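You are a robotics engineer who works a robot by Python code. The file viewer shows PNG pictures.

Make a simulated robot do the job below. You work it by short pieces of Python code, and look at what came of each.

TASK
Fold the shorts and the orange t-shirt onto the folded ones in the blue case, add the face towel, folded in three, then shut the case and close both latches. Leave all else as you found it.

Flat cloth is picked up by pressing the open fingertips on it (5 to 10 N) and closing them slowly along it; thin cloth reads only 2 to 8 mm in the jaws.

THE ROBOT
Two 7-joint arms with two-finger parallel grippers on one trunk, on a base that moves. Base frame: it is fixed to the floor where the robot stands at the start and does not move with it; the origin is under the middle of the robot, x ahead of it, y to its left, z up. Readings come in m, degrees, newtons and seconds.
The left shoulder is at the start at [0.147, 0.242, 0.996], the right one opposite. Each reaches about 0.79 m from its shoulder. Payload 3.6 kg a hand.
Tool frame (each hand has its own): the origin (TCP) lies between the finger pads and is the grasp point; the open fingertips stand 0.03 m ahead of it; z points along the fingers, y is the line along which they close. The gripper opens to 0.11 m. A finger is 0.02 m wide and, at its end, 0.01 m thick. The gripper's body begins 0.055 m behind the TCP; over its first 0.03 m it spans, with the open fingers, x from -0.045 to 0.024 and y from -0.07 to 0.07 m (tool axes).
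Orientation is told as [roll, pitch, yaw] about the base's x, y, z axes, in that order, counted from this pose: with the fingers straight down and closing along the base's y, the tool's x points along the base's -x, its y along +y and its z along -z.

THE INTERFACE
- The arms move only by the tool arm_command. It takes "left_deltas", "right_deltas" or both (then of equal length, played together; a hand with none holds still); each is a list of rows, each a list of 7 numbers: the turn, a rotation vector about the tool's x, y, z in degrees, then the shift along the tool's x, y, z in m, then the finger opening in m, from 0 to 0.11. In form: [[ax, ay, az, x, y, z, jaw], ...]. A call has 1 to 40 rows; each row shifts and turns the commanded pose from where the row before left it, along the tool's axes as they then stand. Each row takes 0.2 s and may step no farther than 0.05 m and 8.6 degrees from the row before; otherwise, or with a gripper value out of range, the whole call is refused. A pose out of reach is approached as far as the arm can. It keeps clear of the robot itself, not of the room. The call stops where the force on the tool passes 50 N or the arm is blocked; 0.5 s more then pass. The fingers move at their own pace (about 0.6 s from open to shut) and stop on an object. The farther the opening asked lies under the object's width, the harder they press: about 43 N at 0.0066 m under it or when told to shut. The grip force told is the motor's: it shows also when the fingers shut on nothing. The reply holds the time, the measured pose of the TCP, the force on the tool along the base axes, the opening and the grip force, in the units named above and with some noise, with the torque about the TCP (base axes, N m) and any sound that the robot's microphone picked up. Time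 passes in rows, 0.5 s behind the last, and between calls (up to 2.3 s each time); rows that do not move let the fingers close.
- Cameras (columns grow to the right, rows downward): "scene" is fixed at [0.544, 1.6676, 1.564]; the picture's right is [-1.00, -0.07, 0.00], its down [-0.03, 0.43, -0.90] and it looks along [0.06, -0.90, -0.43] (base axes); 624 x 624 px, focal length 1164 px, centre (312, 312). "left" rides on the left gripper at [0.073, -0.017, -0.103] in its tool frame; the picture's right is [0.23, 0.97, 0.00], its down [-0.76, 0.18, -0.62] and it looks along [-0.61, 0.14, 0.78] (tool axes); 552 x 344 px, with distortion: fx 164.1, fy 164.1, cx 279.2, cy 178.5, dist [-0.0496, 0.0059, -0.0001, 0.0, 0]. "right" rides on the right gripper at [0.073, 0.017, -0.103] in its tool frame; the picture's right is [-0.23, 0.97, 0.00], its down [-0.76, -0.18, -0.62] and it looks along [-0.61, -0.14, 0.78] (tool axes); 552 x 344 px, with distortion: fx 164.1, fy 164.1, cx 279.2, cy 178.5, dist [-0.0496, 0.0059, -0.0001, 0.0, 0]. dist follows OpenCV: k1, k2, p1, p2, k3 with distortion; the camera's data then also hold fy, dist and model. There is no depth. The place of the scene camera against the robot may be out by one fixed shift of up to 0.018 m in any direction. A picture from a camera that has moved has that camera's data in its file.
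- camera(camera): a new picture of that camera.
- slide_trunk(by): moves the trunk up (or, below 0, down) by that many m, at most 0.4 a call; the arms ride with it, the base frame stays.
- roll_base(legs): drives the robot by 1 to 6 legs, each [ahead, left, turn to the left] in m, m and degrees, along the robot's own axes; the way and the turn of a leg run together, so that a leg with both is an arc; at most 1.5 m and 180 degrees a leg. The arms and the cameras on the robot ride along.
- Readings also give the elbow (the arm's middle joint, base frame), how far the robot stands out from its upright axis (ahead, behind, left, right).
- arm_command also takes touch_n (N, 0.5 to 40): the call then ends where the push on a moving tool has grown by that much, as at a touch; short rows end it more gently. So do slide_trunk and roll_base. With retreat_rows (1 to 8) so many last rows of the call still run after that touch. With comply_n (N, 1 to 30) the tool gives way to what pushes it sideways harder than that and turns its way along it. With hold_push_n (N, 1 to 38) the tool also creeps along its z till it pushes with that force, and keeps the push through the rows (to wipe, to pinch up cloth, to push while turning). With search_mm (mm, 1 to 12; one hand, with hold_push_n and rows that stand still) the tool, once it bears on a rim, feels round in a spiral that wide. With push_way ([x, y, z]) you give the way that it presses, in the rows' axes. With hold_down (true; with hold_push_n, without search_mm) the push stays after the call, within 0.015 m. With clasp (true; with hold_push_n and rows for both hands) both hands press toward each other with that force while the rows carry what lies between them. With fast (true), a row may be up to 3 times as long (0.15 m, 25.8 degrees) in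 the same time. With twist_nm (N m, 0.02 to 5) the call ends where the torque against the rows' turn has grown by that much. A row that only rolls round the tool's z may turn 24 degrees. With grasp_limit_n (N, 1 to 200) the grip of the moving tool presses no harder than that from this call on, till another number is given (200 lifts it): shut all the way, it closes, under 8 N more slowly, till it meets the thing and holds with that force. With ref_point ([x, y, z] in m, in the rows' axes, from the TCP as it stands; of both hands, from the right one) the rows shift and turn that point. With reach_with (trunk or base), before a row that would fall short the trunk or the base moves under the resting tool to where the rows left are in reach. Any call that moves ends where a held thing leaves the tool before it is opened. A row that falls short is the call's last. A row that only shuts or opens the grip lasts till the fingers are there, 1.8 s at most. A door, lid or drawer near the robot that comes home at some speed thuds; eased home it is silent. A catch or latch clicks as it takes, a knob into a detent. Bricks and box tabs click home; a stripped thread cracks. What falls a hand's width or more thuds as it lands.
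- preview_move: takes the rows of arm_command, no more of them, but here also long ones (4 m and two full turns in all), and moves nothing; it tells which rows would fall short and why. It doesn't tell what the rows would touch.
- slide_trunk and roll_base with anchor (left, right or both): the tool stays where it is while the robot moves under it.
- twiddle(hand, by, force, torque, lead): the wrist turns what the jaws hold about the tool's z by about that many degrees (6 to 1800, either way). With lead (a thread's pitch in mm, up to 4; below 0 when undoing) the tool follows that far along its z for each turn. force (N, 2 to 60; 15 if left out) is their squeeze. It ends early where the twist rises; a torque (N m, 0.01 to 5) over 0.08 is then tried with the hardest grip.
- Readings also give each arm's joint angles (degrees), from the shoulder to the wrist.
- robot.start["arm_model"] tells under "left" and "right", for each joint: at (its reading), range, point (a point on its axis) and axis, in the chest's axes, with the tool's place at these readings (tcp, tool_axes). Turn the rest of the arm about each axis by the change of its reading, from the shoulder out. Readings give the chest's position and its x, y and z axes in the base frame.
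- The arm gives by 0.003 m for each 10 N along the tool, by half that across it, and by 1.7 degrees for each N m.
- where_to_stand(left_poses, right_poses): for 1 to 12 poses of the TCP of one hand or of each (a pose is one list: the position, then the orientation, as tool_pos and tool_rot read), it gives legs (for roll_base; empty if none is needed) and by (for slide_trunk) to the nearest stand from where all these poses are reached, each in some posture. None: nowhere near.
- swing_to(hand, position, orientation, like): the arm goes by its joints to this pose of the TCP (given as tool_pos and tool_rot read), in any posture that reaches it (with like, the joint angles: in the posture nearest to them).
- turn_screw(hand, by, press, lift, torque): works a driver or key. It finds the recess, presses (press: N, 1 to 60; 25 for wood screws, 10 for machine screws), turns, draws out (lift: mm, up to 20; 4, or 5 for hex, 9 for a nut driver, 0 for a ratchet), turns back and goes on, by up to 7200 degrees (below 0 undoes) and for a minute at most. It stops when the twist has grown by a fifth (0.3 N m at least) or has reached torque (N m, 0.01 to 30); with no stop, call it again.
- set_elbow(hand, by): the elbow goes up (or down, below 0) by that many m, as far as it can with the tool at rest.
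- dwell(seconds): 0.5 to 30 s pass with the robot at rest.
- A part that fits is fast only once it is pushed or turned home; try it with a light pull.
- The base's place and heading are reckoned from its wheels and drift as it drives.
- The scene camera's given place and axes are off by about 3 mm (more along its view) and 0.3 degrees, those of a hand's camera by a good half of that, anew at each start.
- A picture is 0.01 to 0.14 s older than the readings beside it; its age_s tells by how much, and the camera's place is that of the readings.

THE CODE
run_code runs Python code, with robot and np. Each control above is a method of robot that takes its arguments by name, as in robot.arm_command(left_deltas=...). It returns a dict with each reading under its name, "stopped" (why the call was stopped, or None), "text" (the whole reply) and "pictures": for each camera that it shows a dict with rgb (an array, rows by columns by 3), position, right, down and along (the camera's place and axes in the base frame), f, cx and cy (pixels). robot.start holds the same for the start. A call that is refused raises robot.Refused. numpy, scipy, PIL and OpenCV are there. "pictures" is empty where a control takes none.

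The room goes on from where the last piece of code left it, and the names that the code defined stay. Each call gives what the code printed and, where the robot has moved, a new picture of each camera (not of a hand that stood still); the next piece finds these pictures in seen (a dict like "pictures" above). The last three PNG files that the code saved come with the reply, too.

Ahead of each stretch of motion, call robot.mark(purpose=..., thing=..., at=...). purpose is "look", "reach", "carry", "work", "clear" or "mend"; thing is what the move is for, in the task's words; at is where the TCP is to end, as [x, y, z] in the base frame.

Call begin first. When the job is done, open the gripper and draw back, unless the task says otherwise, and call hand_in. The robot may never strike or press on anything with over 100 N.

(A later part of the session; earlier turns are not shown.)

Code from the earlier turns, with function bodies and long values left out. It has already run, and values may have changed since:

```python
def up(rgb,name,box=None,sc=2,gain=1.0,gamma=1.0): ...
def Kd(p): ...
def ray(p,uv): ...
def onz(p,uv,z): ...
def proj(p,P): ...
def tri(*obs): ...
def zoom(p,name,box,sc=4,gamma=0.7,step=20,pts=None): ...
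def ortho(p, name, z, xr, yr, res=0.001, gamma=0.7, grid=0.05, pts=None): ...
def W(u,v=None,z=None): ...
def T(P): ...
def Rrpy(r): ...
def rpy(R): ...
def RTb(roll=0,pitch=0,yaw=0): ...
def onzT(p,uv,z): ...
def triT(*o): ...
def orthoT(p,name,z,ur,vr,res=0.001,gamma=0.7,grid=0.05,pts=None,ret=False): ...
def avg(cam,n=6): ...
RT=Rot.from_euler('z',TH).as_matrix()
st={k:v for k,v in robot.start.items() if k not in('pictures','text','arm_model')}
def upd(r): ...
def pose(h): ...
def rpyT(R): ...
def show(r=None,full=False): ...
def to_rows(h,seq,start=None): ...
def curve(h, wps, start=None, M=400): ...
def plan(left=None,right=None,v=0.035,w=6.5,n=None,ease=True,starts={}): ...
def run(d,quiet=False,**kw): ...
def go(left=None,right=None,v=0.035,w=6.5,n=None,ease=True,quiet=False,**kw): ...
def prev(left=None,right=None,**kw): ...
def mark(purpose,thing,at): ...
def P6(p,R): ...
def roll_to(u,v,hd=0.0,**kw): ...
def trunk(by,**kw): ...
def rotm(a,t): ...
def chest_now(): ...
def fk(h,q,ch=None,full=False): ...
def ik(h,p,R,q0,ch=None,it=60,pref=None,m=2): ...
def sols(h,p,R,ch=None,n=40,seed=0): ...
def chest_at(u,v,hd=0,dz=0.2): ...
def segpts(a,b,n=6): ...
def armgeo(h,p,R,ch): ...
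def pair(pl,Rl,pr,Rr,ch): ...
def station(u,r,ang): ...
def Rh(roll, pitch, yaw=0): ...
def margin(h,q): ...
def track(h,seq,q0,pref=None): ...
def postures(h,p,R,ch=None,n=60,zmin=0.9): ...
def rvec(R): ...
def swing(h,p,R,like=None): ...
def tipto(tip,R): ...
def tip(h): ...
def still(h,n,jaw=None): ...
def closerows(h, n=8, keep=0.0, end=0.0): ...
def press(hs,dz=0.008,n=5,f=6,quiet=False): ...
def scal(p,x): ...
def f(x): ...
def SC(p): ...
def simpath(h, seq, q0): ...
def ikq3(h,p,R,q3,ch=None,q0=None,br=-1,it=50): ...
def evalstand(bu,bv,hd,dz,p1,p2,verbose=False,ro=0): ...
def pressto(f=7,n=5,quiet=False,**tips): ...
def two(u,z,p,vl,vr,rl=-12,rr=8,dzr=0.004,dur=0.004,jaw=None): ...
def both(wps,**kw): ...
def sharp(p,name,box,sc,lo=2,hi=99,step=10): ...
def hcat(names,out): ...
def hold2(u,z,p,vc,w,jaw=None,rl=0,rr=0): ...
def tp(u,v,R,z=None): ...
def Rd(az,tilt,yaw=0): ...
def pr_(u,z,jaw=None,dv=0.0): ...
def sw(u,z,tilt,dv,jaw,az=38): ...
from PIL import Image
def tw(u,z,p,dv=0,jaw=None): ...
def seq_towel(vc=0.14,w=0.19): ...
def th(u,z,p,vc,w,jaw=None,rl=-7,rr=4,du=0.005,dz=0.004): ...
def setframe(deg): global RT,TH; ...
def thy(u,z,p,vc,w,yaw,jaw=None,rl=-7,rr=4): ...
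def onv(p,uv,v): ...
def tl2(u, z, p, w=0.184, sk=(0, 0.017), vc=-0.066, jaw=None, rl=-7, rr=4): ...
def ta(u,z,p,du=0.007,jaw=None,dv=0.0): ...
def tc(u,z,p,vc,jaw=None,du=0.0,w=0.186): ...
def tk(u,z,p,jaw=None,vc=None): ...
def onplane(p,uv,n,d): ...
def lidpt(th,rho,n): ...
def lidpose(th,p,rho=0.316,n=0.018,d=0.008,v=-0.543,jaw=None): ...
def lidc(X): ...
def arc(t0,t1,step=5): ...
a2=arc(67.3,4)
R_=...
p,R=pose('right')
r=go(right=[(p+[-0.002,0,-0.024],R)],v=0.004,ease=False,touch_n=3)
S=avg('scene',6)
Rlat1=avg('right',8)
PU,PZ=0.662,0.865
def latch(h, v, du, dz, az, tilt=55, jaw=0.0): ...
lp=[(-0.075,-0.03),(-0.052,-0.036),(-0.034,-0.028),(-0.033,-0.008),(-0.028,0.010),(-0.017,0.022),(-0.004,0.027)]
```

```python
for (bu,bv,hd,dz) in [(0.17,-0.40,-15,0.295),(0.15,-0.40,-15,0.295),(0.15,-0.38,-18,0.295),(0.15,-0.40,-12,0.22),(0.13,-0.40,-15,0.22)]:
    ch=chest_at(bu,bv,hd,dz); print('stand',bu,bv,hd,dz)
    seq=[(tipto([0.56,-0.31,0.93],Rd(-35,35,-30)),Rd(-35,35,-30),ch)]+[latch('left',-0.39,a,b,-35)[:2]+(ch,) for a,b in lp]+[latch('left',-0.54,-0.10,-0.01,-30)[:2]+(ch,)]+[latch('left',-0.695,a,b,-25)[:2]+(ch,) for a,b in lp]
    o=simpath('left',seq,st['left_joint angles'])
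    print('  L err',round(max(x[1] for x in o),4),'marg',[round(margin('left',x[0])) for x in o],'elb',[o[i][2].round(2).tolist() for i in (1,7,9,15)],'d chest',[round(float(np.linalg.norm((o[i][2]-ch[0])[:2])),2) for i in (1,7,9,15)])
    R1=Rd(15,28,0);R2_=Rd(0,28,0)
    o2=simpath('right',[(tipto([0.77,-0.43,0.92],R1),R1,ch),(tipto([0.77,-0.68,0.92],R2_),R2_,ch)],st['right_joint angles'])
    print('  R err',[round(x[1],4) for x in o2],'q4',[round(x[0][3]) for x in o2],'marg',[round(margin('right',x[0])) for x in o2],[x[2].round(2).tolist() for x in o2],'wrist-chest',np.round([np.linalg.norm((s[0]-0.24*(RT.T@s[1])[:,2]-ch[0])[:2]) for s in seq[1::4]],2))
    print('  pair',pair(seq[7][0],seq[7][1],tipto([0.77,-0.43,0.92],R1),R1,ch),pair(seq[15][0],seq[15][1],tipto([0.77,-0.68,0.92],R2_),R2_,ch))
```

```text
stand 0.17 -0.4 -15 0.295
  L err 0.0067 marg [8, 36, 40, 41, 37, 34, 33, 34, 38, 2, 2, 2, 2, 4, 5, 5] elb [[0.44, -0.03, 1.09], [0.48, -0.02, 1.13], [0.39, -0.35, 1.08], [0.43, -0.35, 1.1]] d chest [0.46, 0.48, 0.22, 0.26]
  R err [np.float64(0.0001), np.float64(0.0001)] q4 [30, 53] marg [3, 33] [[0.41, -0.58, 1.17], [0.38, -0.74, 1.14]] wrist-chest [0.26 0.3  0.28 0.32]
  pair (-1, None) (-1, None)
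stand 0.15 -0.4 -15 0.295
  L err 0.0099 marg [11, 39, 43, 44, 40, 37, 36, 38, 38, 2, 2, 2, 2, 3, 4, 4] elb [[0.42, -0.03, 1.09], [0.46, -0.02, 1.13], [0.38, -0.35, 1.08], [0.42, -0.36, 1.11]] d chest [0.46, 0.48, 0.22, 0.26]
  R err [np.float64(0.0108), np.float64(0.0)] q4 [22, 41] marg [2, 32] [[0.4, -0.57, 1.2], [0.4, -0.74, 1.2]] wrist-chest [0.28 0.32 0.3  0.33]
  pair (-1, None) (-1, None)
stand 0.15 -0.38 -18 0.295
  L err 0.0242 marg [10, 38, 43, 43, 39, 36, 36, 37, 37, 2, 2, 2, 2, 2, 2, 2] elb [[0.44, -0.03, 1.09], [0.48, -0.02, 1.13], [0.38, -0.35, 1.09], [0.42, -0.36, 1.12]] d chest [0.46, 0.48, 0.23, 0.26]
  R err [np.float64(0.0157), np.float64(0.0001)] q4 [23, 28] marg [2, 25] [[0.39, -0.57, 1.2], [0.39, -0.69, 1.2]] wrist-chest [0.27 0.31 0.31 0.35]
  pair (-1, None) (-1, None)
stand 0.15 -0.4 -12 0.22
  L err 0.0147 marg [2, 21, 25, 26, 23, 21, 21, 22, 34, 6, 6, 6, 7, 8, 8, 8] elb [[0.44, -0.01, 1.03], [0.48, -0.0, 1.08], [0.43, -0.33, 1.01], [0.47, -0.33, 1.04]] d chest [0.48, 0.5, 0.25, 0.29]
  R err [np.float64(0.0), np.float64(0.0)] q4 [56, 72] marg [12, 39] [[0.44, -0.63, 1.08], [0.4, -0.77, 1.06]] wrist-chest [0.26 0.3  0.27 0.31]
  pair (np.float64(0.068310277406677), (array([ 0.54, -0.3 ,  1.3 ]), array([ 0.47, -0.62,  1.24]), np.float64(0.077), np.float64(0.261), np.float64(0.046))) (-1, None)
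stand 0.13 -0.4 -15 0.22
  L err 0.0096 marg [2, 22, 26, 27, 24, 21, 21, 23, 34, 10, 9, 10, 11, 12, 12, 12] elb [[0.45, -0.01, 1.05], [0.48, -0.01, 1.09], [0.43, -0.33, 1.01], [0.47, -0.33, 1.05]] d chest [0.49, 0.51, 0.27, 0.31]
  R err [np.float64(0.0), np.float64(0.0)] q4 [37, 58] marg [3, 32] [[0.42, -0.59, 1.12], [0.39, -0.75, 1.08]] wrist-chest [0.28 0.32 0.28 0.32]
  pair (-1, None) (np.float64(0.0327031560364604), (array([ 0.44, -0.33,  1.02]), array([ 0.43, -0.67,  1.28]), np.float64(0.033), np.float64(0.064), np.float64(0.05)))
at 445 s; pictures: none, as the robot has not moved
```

```python
p0,R0=pose('right'); pb=p0+[-0.035,0.0,0.012]; Rb=Rh(0,-20,0)
for (bu,bv,hd,dz) in [(0.18,-0.33,-18,0.295),(0.18,-0.31,-20,0.295),(0.16,-0.32,-22,0.295)]:
    ch=chest_at(bu,bv,hd,dz); print('stand',bu,bv,hd,dz,ch[0].round(2))
    seq=[(pb,Rb,chest_at(0.328+(bu-0.328)*t,-0.292+(bv+0.292)*t,-8.8+(hd+8.8)*t,dz)) for t in np.linspace(0,1,4)]
    seq+=[latch('right',-0.39,a,b,22)[:2]+(ch,) for a,b in lp]+[latch('right',-0.54,-0.09,0.0,5)[:2]+(ch,)]+[latch('right',-0.695,a,b,-10)[:2]+(ch,) for a,b in lp]
    o=simpath('right',seq,st['right_joint angles'])
    print('  R err',round(max(x[1] for x in o),4),'marg',[round(margin('right',x[0])) for x in o],'elb v',[float(x[2][1].round(2)) for x in o],o[5][2].round(2))
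    R1=Rd(-40,32,0)
    o2=simpath('left',[(tipto([0.72,-0.4,1.0],R1),Rd(-20,20,-45),ch),(tipto([0.785,-0.54,0.917],R1),R1,ch)],st['left_joint angles'])
    print('  L err',[round(x[1],4) for x in o2],o2[-1][0].round(0),o2[-1][2].round(2),'wrist-chest',np.round([np.linalg.norm((s[0]-0.24*(RT.T@s[1])[:,2]-ch[0])[:2]) for s in seq[4::2]],2))
    print('  pair',pair(seq[10][0],seq[10][1],tipto([0.785,-0.54,0.917],R1),R1,ch) if False else pair(tipto([0.785,-0.54,0.917],R1),R1,seq[10][0],seq[10][1],ch))
```

```text
stand 0.18 -0.33 -18 0.295 [ 0.19 -0.33  1.3 ]
  R err 0.0003 marg [10, 21, 34, 40, 39, 37, 36, 37, 37, 36, 35, 37, 49, 55, 56, 52, 50, 50, 51] elb v [-0.77, -0.74, -0.72, -0.7, -0.66, -0.65, -0.65, -0.66, -0.66, -0.66, -0.66, -0.72, -0.75, -0.75, -0.75, -0.75, -0.76, -0.76, -0.76] [ 0.23 -0.65  1.01]
  L err [np.float64(0.0001), np.float64(0.0001)] [ 71.  -1. -93.  43.  74. -53.  47.] [ 0.55 -0.23  1.19] wrist-chest [0.24 0.27 0.27 0.3  0.37 0.39 0.39 0.41]
  pair (np.float64(0.03498161440785441), (array([ 0.49, -0.26,  1.12]), array([ 0.44, -0.57,  1.27]), np.float64(0.043), np.float64(0.023), np.float64(0.134)))
stand 0.18 -0.31 -20 0.295 [ 0.19 -0.31  1.3 ]
  R err 0.0003 marg [10, 22, 36, 40, 40, 37, 36, 37, 37, 37, 36, 39, 52, 56, 55, 55, 53, 53, 55] elb v [-0.77, -0.74, -0.71, -0.68, -0.64, -0.64, -0.63, -0.64, -0.65, -0.65, -0.64, -0.7, -0.73, -0.72, -0.72, -0.73, -0.74, -0.74, -0.74] [ 0.22 -0.64  1.01]
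  L err [np.float64(0.0001), np.float64(0.0002)] [ 72.  -2. -93.  40.  75. -53.  47.] [ 0.55 -0.23  1.19] wrist-chest [0.25 0.28 0.29 0.31 0.38 0.4  0.41 0.42]
  pair (np.float64(0.02775211654820081), (array([ 0.5 , -0.26,  1.13]), array([ 0.44, -0.57,  1.27]), np.float64(0.043), np.float64(0.019), np.float64(0.133)))
stand 0.16 -0.32 -22 0.295 [ 0.17 -0.32  1.3 ]
  R err 0.0003 marg [10, 24, 40, 34, 35, 32, 31, 32, 32, 32, 31, 43, 54, 51, 50, 51, 52, 52, 50] elb v [-0.77, -0.74, -0.71, -0.67, -0.64, -0.63, -0.63, -0.63, -0.64, -0.64, -0.64, -0.7, -0.73, -0.72, -0.72, -0.72, -0.73, -0.73, -0.73] [ 0.21 -0.63  1.02]
  L err [np.float64(0.0001), np.float64(0.0002)] [ 72.   2. -92.  40.  76. -52.  45.] [ 0.54 -0.24  1.19] wrist-chest [0.26 0.29 0.3  0.32 0.39 0.41 0.41 0.43]
  pair (np.float64(0.027614153443674683), (array([ 0.48, -0.28,  1.13]), array([ 0.4 , -0.61,  1.24]), np.float64(0.043), np.float64(0.018), np.float64(0.109)))
at 445 s; pictures: none, as the robot has not moved
```

```python
mark('clear','lid of the blue case',list(pb))
r=run({'right_deltas':[[0,0,0,0,0,0,0.096]]},quiet=True,grasp_limit_n=200)
r=go(right=[(pb,Rb,0.096)],v=0.02,ease=False,quiet=True)
mark('reach','latches of the blue case',[0.57,-0.40,0.85])
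r=roll_to(0.19,-0.335,-18,anchor='right')
R_=avg('right',8); Rlat2=R_; L=avg('left',6); S=avg('scene',8)
sharp(S,'Sz.png',(40,60,360,300),4,hi=99.9)
Image.fromarray((np.clip(R_['rgb']/255,0,1)**0.7*255).astype(np.uint8)).resize((1656,1032),Image.LANCZOS).save('Rz.png')
```

```text
L [ 0.6155 -0.2871  1.0599] [ 12.1 -10.1 -98.9] F [-0.2  0.1  0. ] gap 0.0 gf 33.4 elb [0.58 0.04 1.29] q [93, 52, -101, 130, 94, -85, 25]
R [ 0.6153 -0.5418  0.9437] [ -0.1 -20.3   0.4] F [ 0.1 -0.3  0.6] gap 0.0959 gf 0.0 elb [ 0.32 -0.71  1.06] q [40, 19, -54, 101, 64, -110, 73]
base [ 0.196 -0.334] -18.0 chest [ 0.215 -0.34   1.299] out [0.5, 0.3, 0.54, 0.39] t 450.3
at 450 s; pictures: scene, right, left, Sz.png, Rz.png
```

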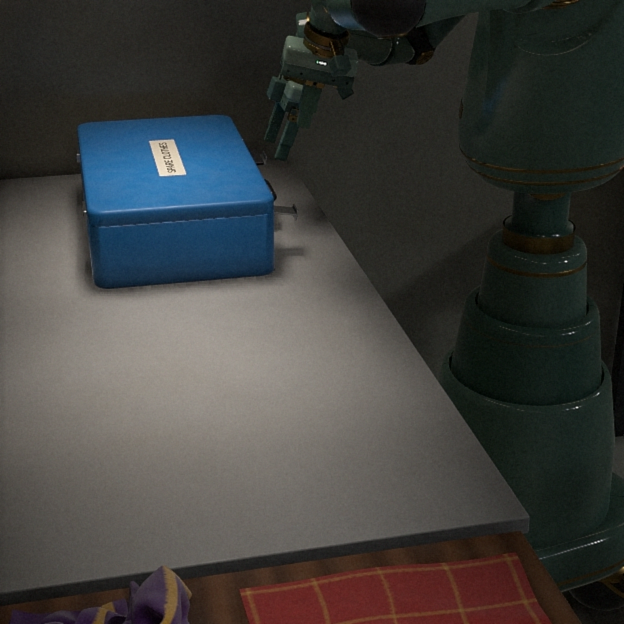

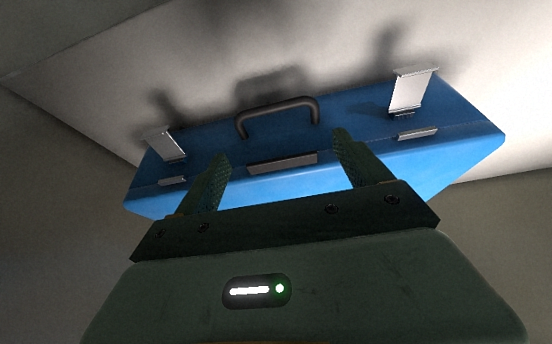

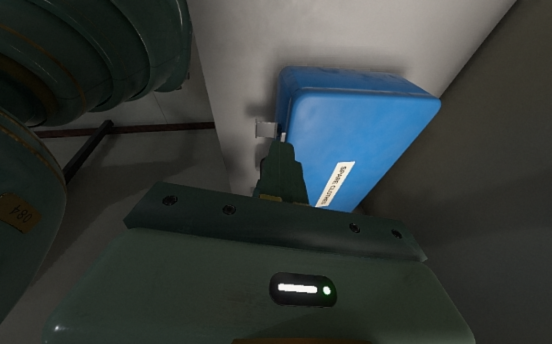

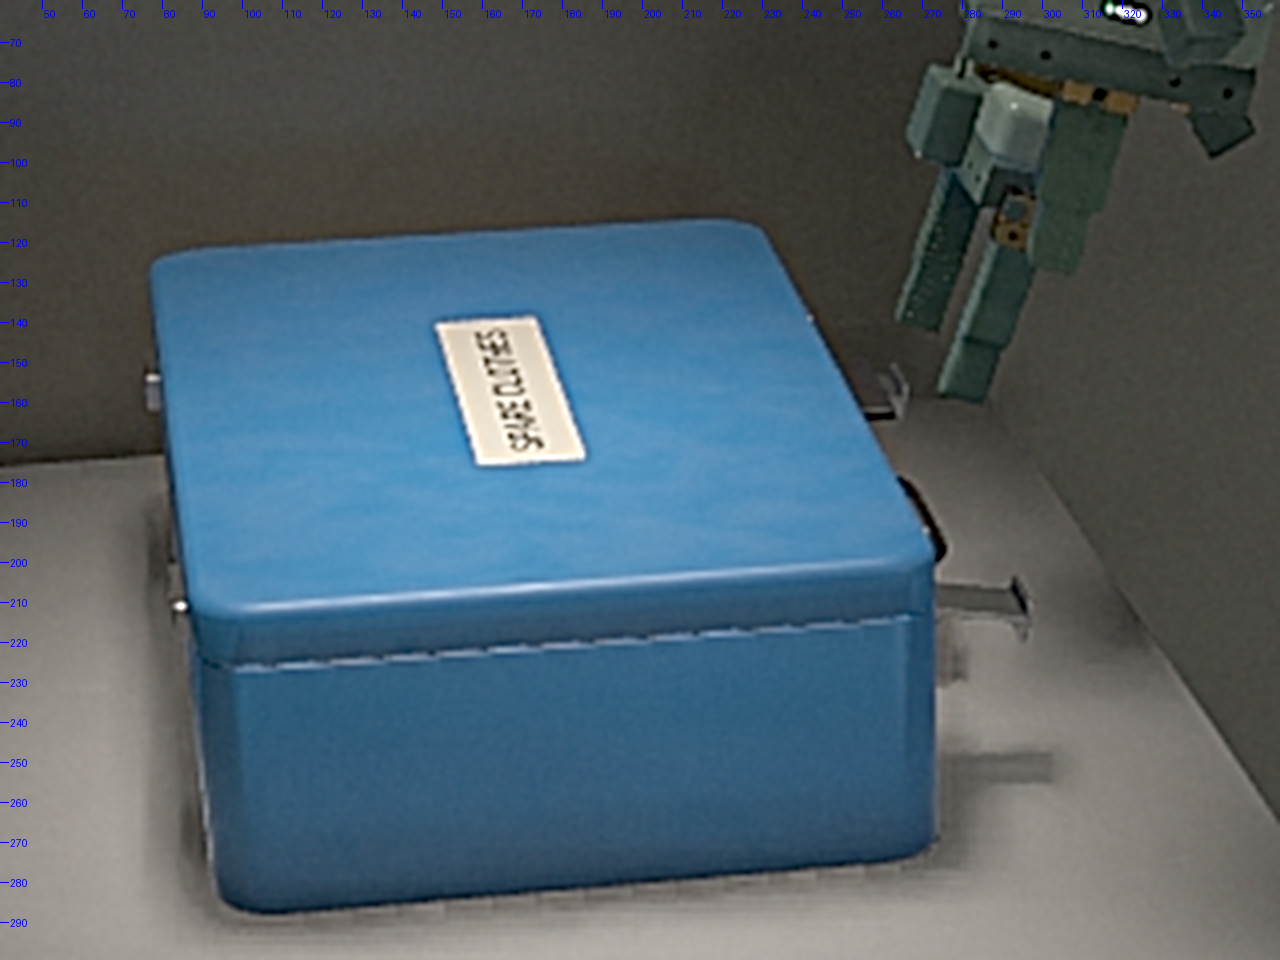

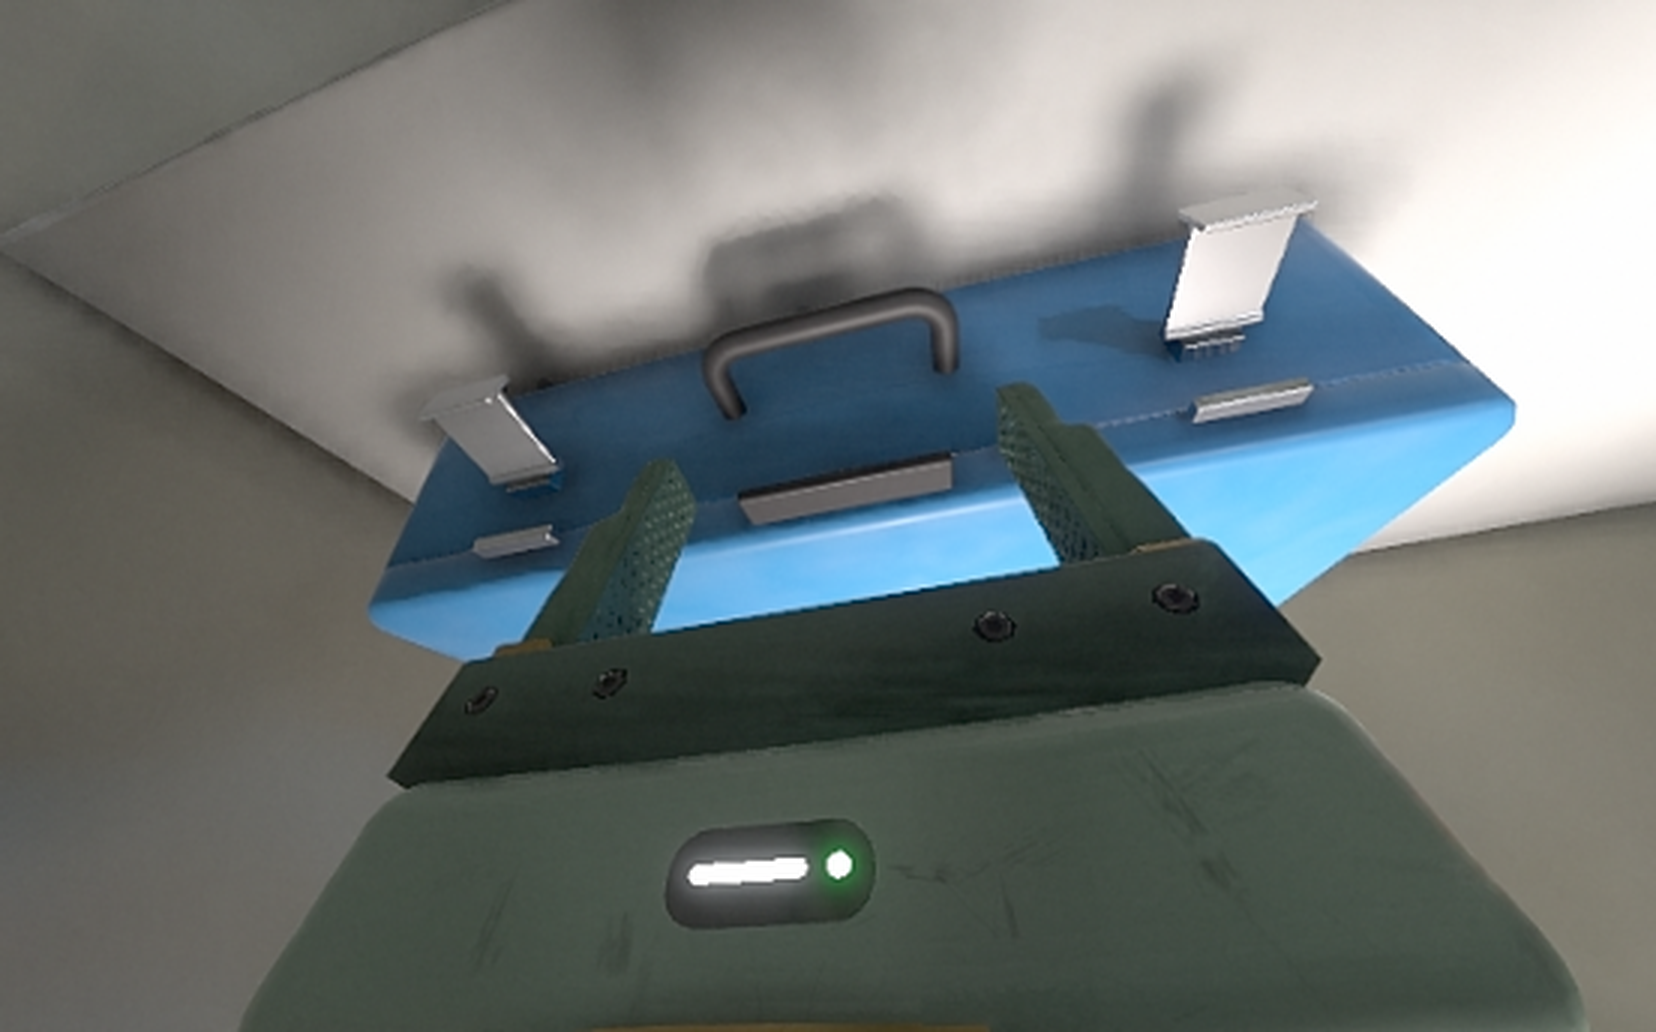

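```python
sharp(Rlat2,'a.png',(130,115,200,195),10,hi=99.9,step=5); sharp(Rlat2,'b.png',(235,140,325,185),8,hi=99.9,step=5); hcat(['a.png','b.png'],'LID.png'); sharp(Rlat2,'Rz.png',(375,55,450,150),10,hi=99.9,step=5)
orthoT(L,'O.png',0.86,(0.58,0.72),(-0.46,-0.28),0.0002,0.7,grid=0.01)
```

```text
at 450 s; pictures: LID.png, Rz.png, O.png
```

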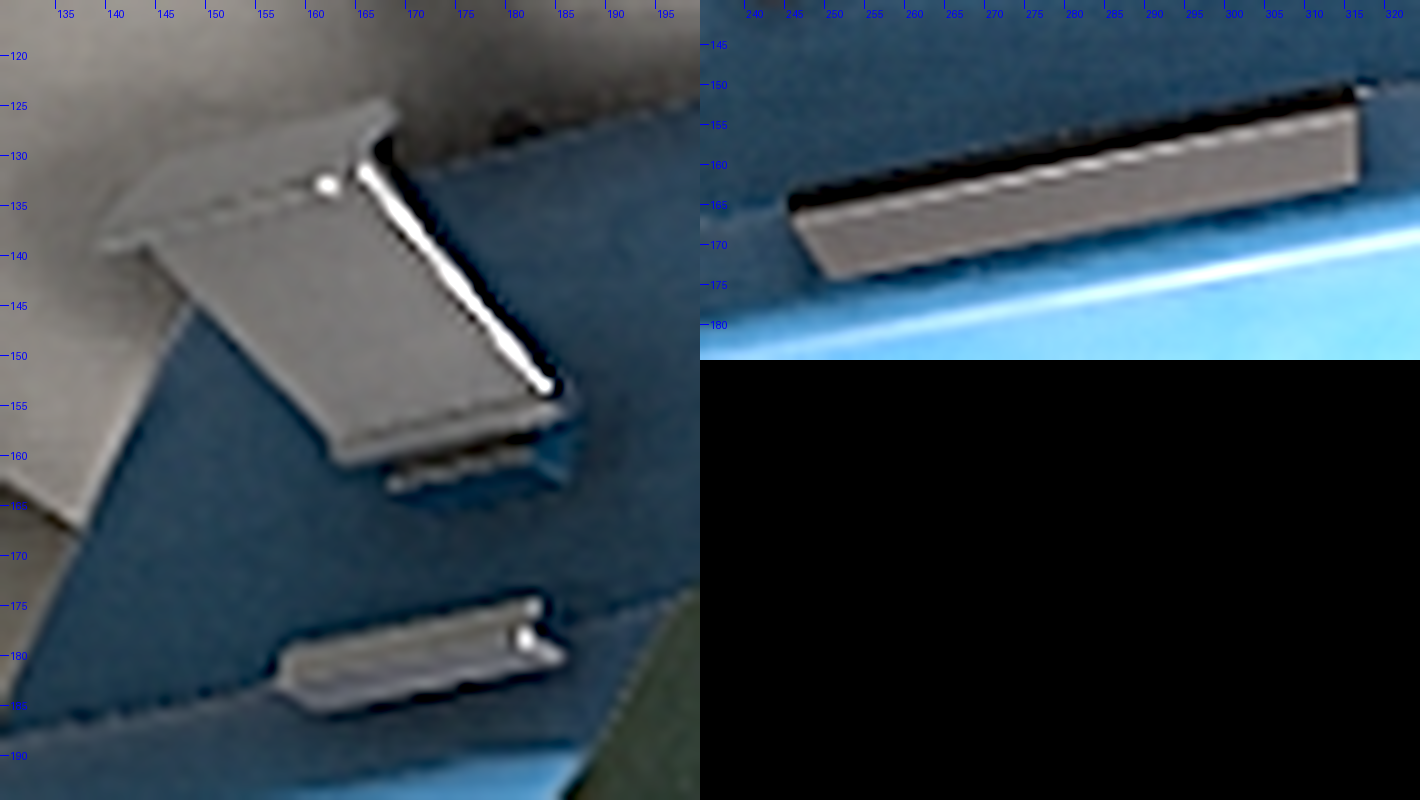

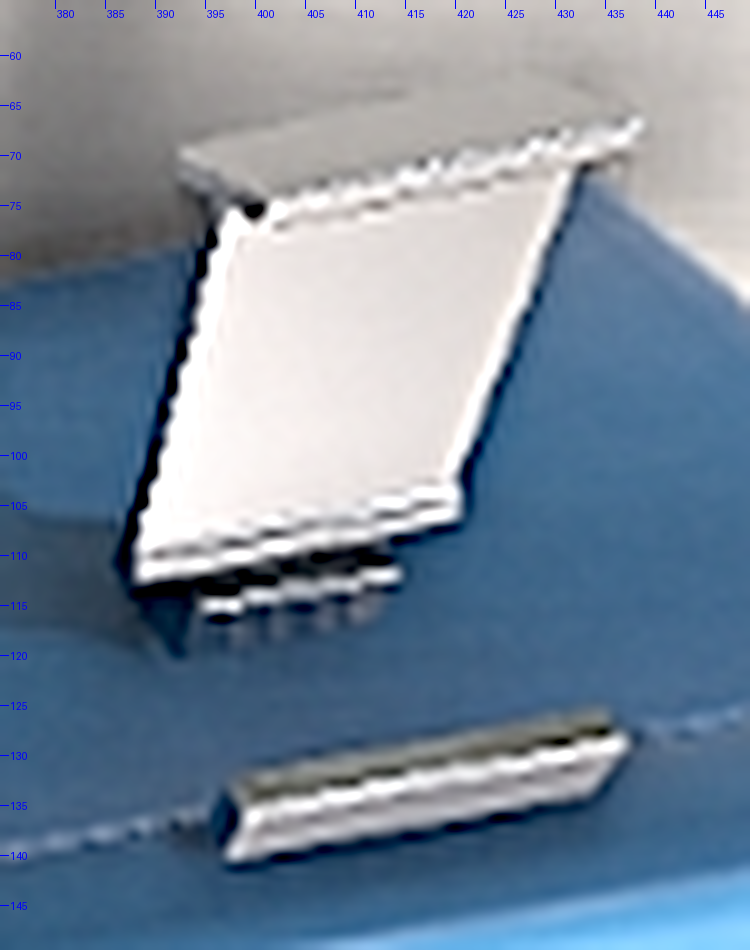

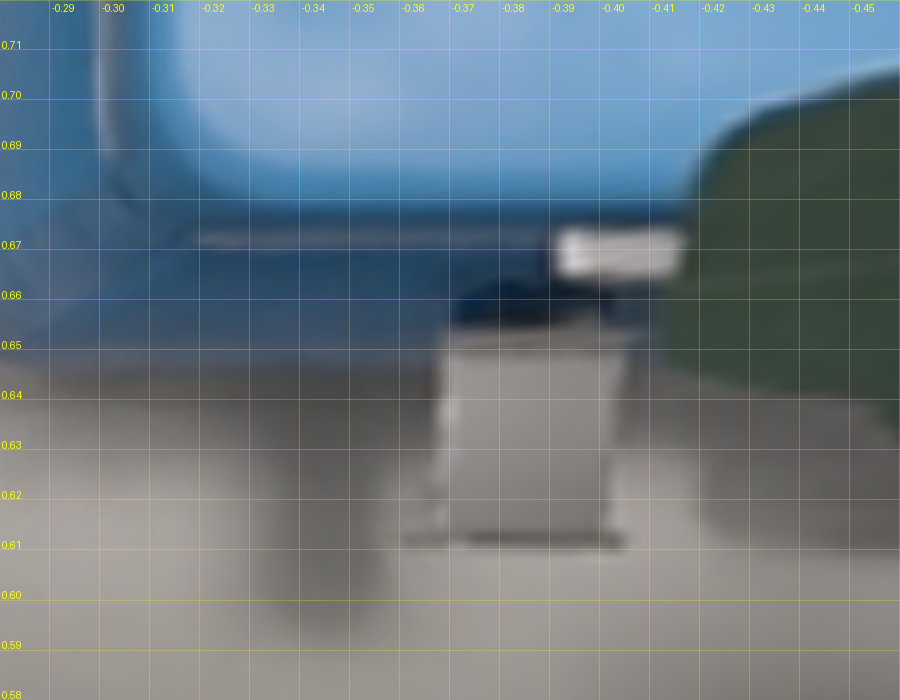

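```python
ex=np.array([1.,0,0])
from scipy.optimize import brentq
f=lambda u: np.linalg.norm(onplane(Rlat2,(316.8,153.7),ex,u)-onplane(Rlat2,(245.8,166.5),ex,u))-0.08
ut=brentq(f,0.6,0.72); print('tab front',ut,onplane(Rlat2,(316.8,153.7),ex,ut),onplane(Rlat2,(245.8,166.5),ex,ut))
uf=ut+0.016
print('tab root',onplane(Rlat2,(316.8,162),ex,uf),onplane(Rlat2,(250.5,174.5),ex,uf))
print('seam',[onplane(Rlat2,uv,ex,uf) for uv in [(380,138.3),(448,126),(135,187.3),(197,174)]])
for d in (0.008,0.011,0.014):
    print('pin',d,[onplane(Rlat2,uv,ex,uf-d) for uv in [(388,111),(420.5,104.7),(163,159.5),(186,154.5)]])
print('catch top front',[onplane(Rlat2,uv,ex,uf-0.008) for uv in [(399,136),(437.5,129),(157.5,183),(182,178.3)]])
ey=np.array([0,1.,0])
for v in (-0.404,-0.407): print('left latch right side',v,[onplane(Rlat2,uv,ey,v) for uv in [(388,111),(397,76),(392.5,70),(401,75.5)]])
for v in (-0.68,-0.683): print('right latch left side',v,[onplane(Rlat2,uv,ey,v) for uv in [(185,154.5),(165.5,131),(168.5,125),(162.5,133)]])
```

```text
tab front 0.6530300541703724 [ 0.653  -0.5062  0.9047] [ 0.653  -0.5862  0.9035]
tab root [ 0.669  -0.5063  0.904 ] [ 0.669  -0.5865  0.9044]
seam [array([ 0.669 , -0.4293,  0.8871]), array([ 0.669 , -0.3532,  0.8875]), array([ 0.669 , -0.7664,  0.8888]), array([ 0.669 , -0.6629,  0.8875])]
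pin 0.008 [array([ 0.661 , -0.409 ,  0.8539]), array([ 0.661 , -0.3704,  0.854 ]), array([ 0.661 , -0.7215,  0.8543]), array([ 0.661 , -0.6821,  0.8549])]
pin 0.011 [array([ 0.658 , -0.4113,  0.8572]), array([ 0.658 , -0.3735,  0.8572]), array([ 0.658 , -0.7176,  0.8575]), array([ 0.658 , -0.6789,  0.8581])]
pin 0.014 [array([ 0.655 , -0.4136,  0.8604]), array([ 0.655 , -0.3766,  0.8604]), array([ 0.655 , -0.7137,  0.8607]), array([ 0.655 , -0.6758,  0.8613])]
catch top front [array([ 0.661 , -0.4146,  0.8953]), array([ 0.661 , -0.3739,  0.8954]), array([ 0.661 , -0.716 ,  0.8956]), array([ 0.661 , -0.6776,  0.896 ])]
left latch right side -0.404 [array([ 0.6674, -0.404 ,  0.8471]), array([ 0.6269, -0.404 ,  0.8394]), array([ 0.626 , -0.404 ,  0.8278]), array([ 0.6232, -0.404 ,  0.8456])]
left latch right side -0.407 [array([ 0.6635, -0.407 ,  0.8512]), array([ 0.6241, -0.407 ,  0.8437]), array([ 0.6232, -0.407 ,  0.8324]), array([ 0.6205, -0.407 ,  0.8497])]
right latch left side -0.68 [array([ 0.6574, -0.68  ,  0.8584]), array([ 0.6189, -0.68  ,  0.8515]), array([ 0.6194, -0.68  ,  0.8399]), array([ 0.6165, -0.68  ,  0.8575])]
right latch left side -0.683 [array([ 0.6602, -0.683 ,  0.8553]), array([ 0.621 , -0.683 ,  0.8483]), array([ 0.6215, -0.683 ,  0.8364]), array([ 0.6185, -0.683 ,  0.8544])]
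at 450 s; pictures: none, as the robot has not moved
```

```python
PU,PZ=0.657,0.8585; VL,VR=-0.3935,-0.697
R1=Rd(-40,32,0)
mark('reach','left latch of the blue case',list(latch('right',VL,-0.058,-0.037,20)[0]))
wl=[(tipto([0.69,-0.39,1.0],R1),Rd(-28,22,-35),0.045),(tipto([0.76,-0.51,0.96],R1),Rd(-38,30,-6),0.085),(tipto([0.782,-0.542,0.93],R1),R1,0.085)]
wr=[latch('right',-0.50,-0.062,0.035,7,34,0.05),latch('right',-0.425,-0.066,-0.015,16,49,0.0),latch('right',VL+0.004,-0.058,-0.037,20)]
r=both(list(zip(wl,wr)),v=0.03)
R_=avg('right',6); S=avg('scene',6)
sharp(S,'Sz.png',(130,60,400,300),4.5,hi=99.9); sharp(R_,'Rz.png',(190,70,370,230),6,hi=99.9)
print(tip('left'),tip('right'))
```

```text
14 rows: every row is in reach
  | left joints allow a turn about the tool's z of: [230.0, -120.0]
  | right joints allow a turn about the tool's z of: [100.0, -320.0]
L [ 0.7701 -0.5309  0.9553] [ -0.  -31.9 -39.8] F [-0.3  0.6  0.1] gap 0.0851 gf 0.0 elb [ 0.59 -0.21  1.19] q [74, 5, -92, 59, 69, -60, 60]
R [ 0.5705 -0.3987  0.8312] [ -0.  -54.8  19.9] F [-0.8 -0.4  1.8] gap 0.0 gf 32.5 elb [ 0.24 -0.66  1.01] q [22, 16, -73, 92, -8, -46, 66]
base [ 0.196 -0.334] -18.0 chest [ 0.215 -0.34   1.299] out [0.66, 0.3, 0.31, 0.36] t 453.6
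[ 0.78230657 -0.54108836  0.92983085] [ 0.59359144 -0.39036506  0.81390703]
at 454 s; pictures: scene, right, left, Sz.png, Rz.png
```

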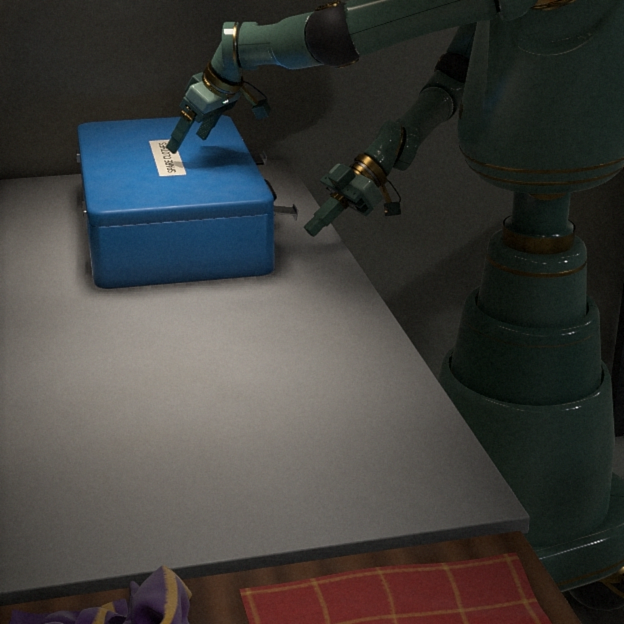

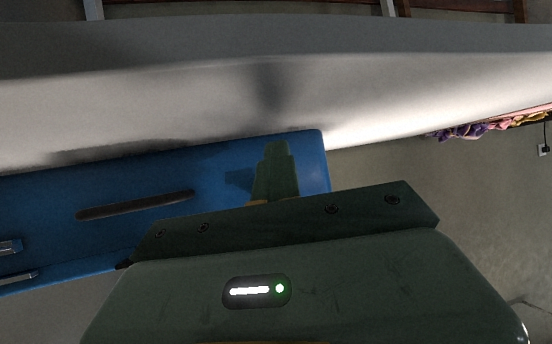

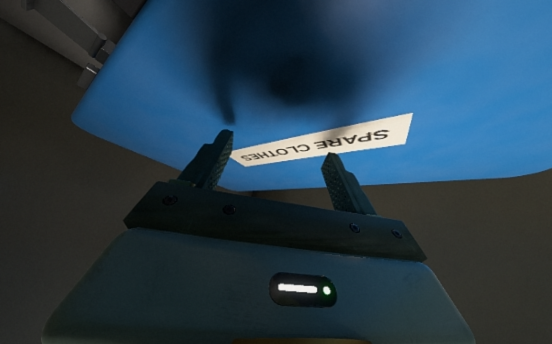

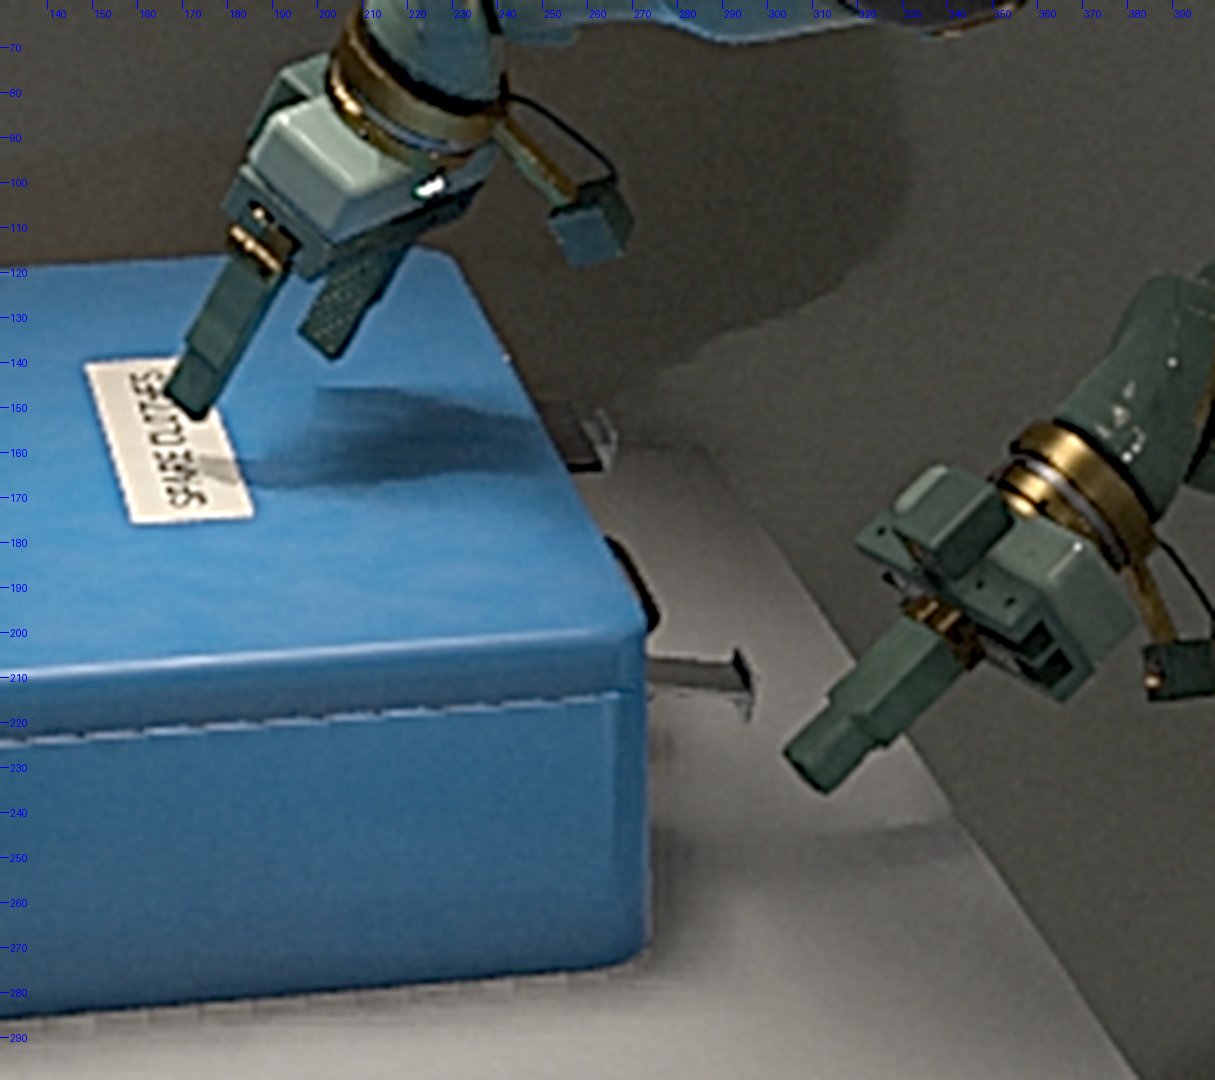

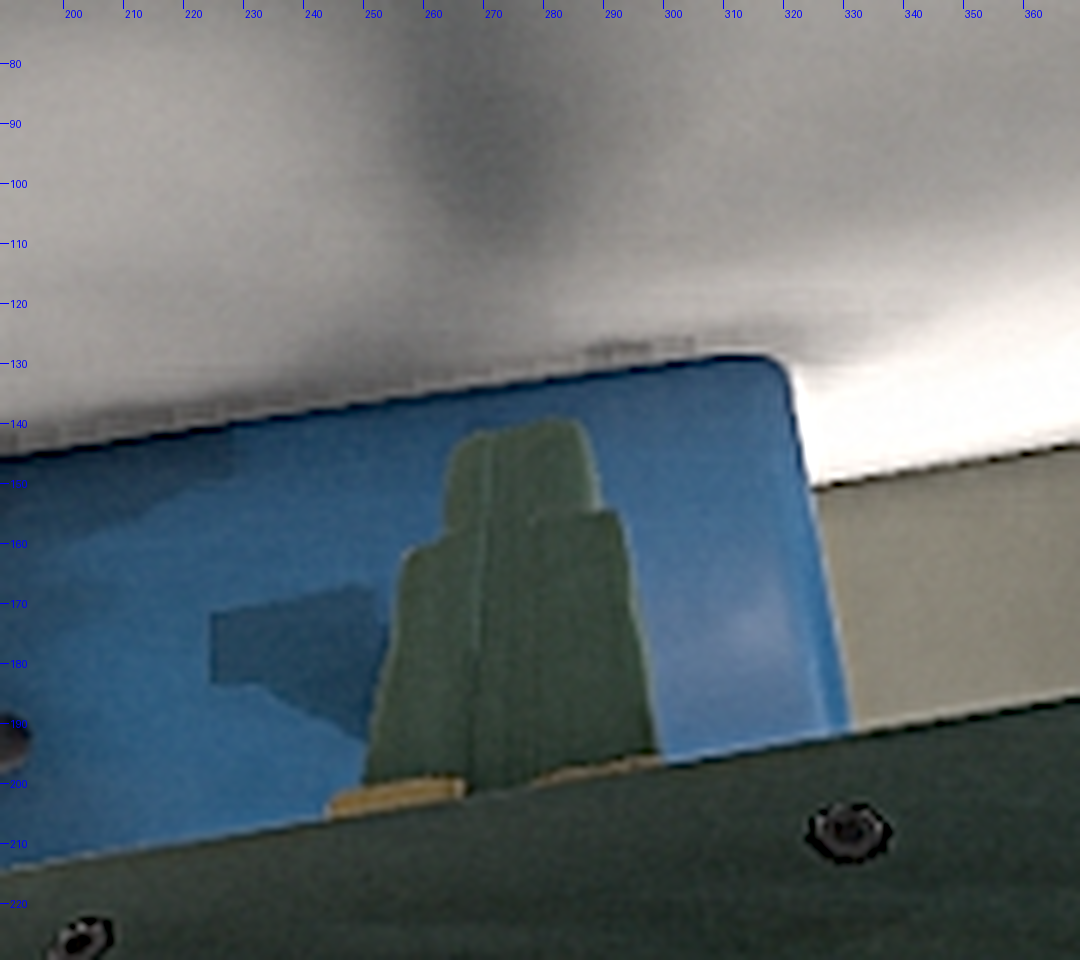

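```python
mark('work','blue case',[0.77,-0.531,0.938])
p,R=pose('left'); dn=(R.T@np.array([0,0,-1.])).tolist()
rows=[[0,0,0,*[0.005*x for x in dn],0.085]]*3+still('left',8)
r=run({'left_deltas':rows},hold_push_n=25,push_way=dn,hold_down=True)
print(tip('left'))
```

```text
| left joints allow a turn about the tool's z of: [230.0, -150.0]
L [ 0.7696 -0.5308  0.9388] [ -0.8 -32.7 -39.4] F [-1.4  5.  23.5] gap 0.0846 gf 0.1 elb [ 0.58 -0.21  1.18] q [72, 4, -92, 56, 67, -57, 58]
R [ 0.5686 -0.3982  0.8319] [ -0.2 -54.9  20.1] F [-0.7 -0.3  1.6] gap 0.0 gf 33.4 elb [ 0.24 -0.66  1.01] q [22, 16, -73, 92, -8, -46, 66]
base [ 0.196 -0.334] -18.0 chest [ 0.213 -0.339  1.299] out [0.66, 0.3, 0.3, 0.36] t 456.0
[ 0.78190397 -0.54140931  0.91355714]
at 456 s; pictures: scene, left
```

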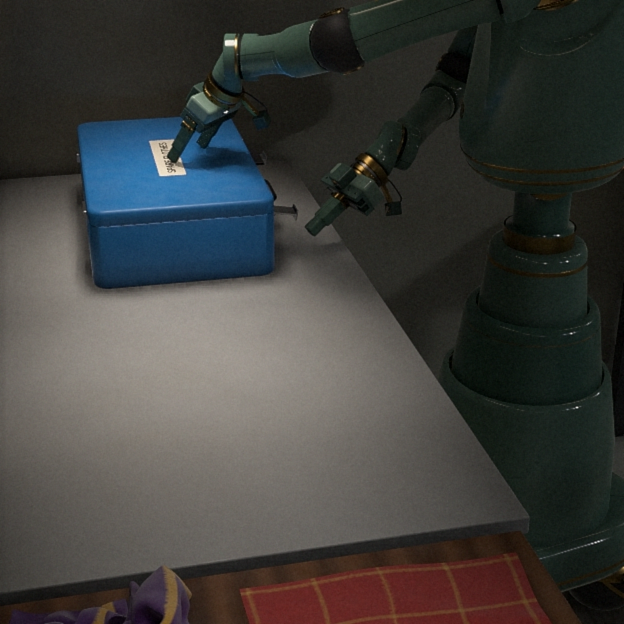

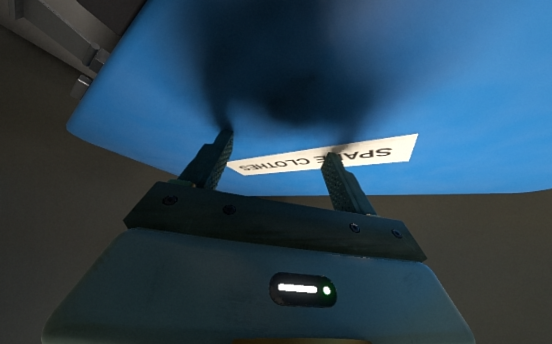

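```python
mark('work','left latch of the blue case',list(latch('right',VL+0.004,-0.004,0.029,20)[0]))
sweep=[(-0.04,-0.036),(-0.031,-0.029),(-0.031,-0.010),(-0.029,0.008),(-0.023,0.020),(-0.016,0.026)]
r=go(right=[latch('right',VL+0.004,a,b,20) for a,b in sweep],v=0.007,touch_n=12)
S=avg('scene',8); R_=avg('right',4)
sharp(S,'Sz.png',(230,140,340,240),10,hi=99.9); sharp(R_,'Rz.png',(190,70,370,230),6,hi=99.9)
```

```text
| right joints allow a turn about the tool's z of: [90.0, -320.0]
L [ 0.7697 -0.5309  0.9388] [ -0.8 -32.8 -39.4] F [-1.5  4.6 24.7] gap 0.0846 gf 0.1 elb [ 0.58 -0.21  1.18] q [72, 4, -92, 56, 67, -57, 58]
R [ 0.6146 -0.4017  0.8922] [ -0.3 -54.9  20.1] F [-0.9 -0.1  1.7] gap 0.0 gf 32.7 elb [ 0.28 -0.68  1.03] q [31, 16, -73, 96, 7, -54, 63]
base [ 0.196 -0.334] -18.0 chest [ 0.213 -0.339  1.298] out [0.66, 0.3, 0.3, 0.36] t 460.9
at 461 s; pictures: scene, right, Sz.png, Rz.png
```

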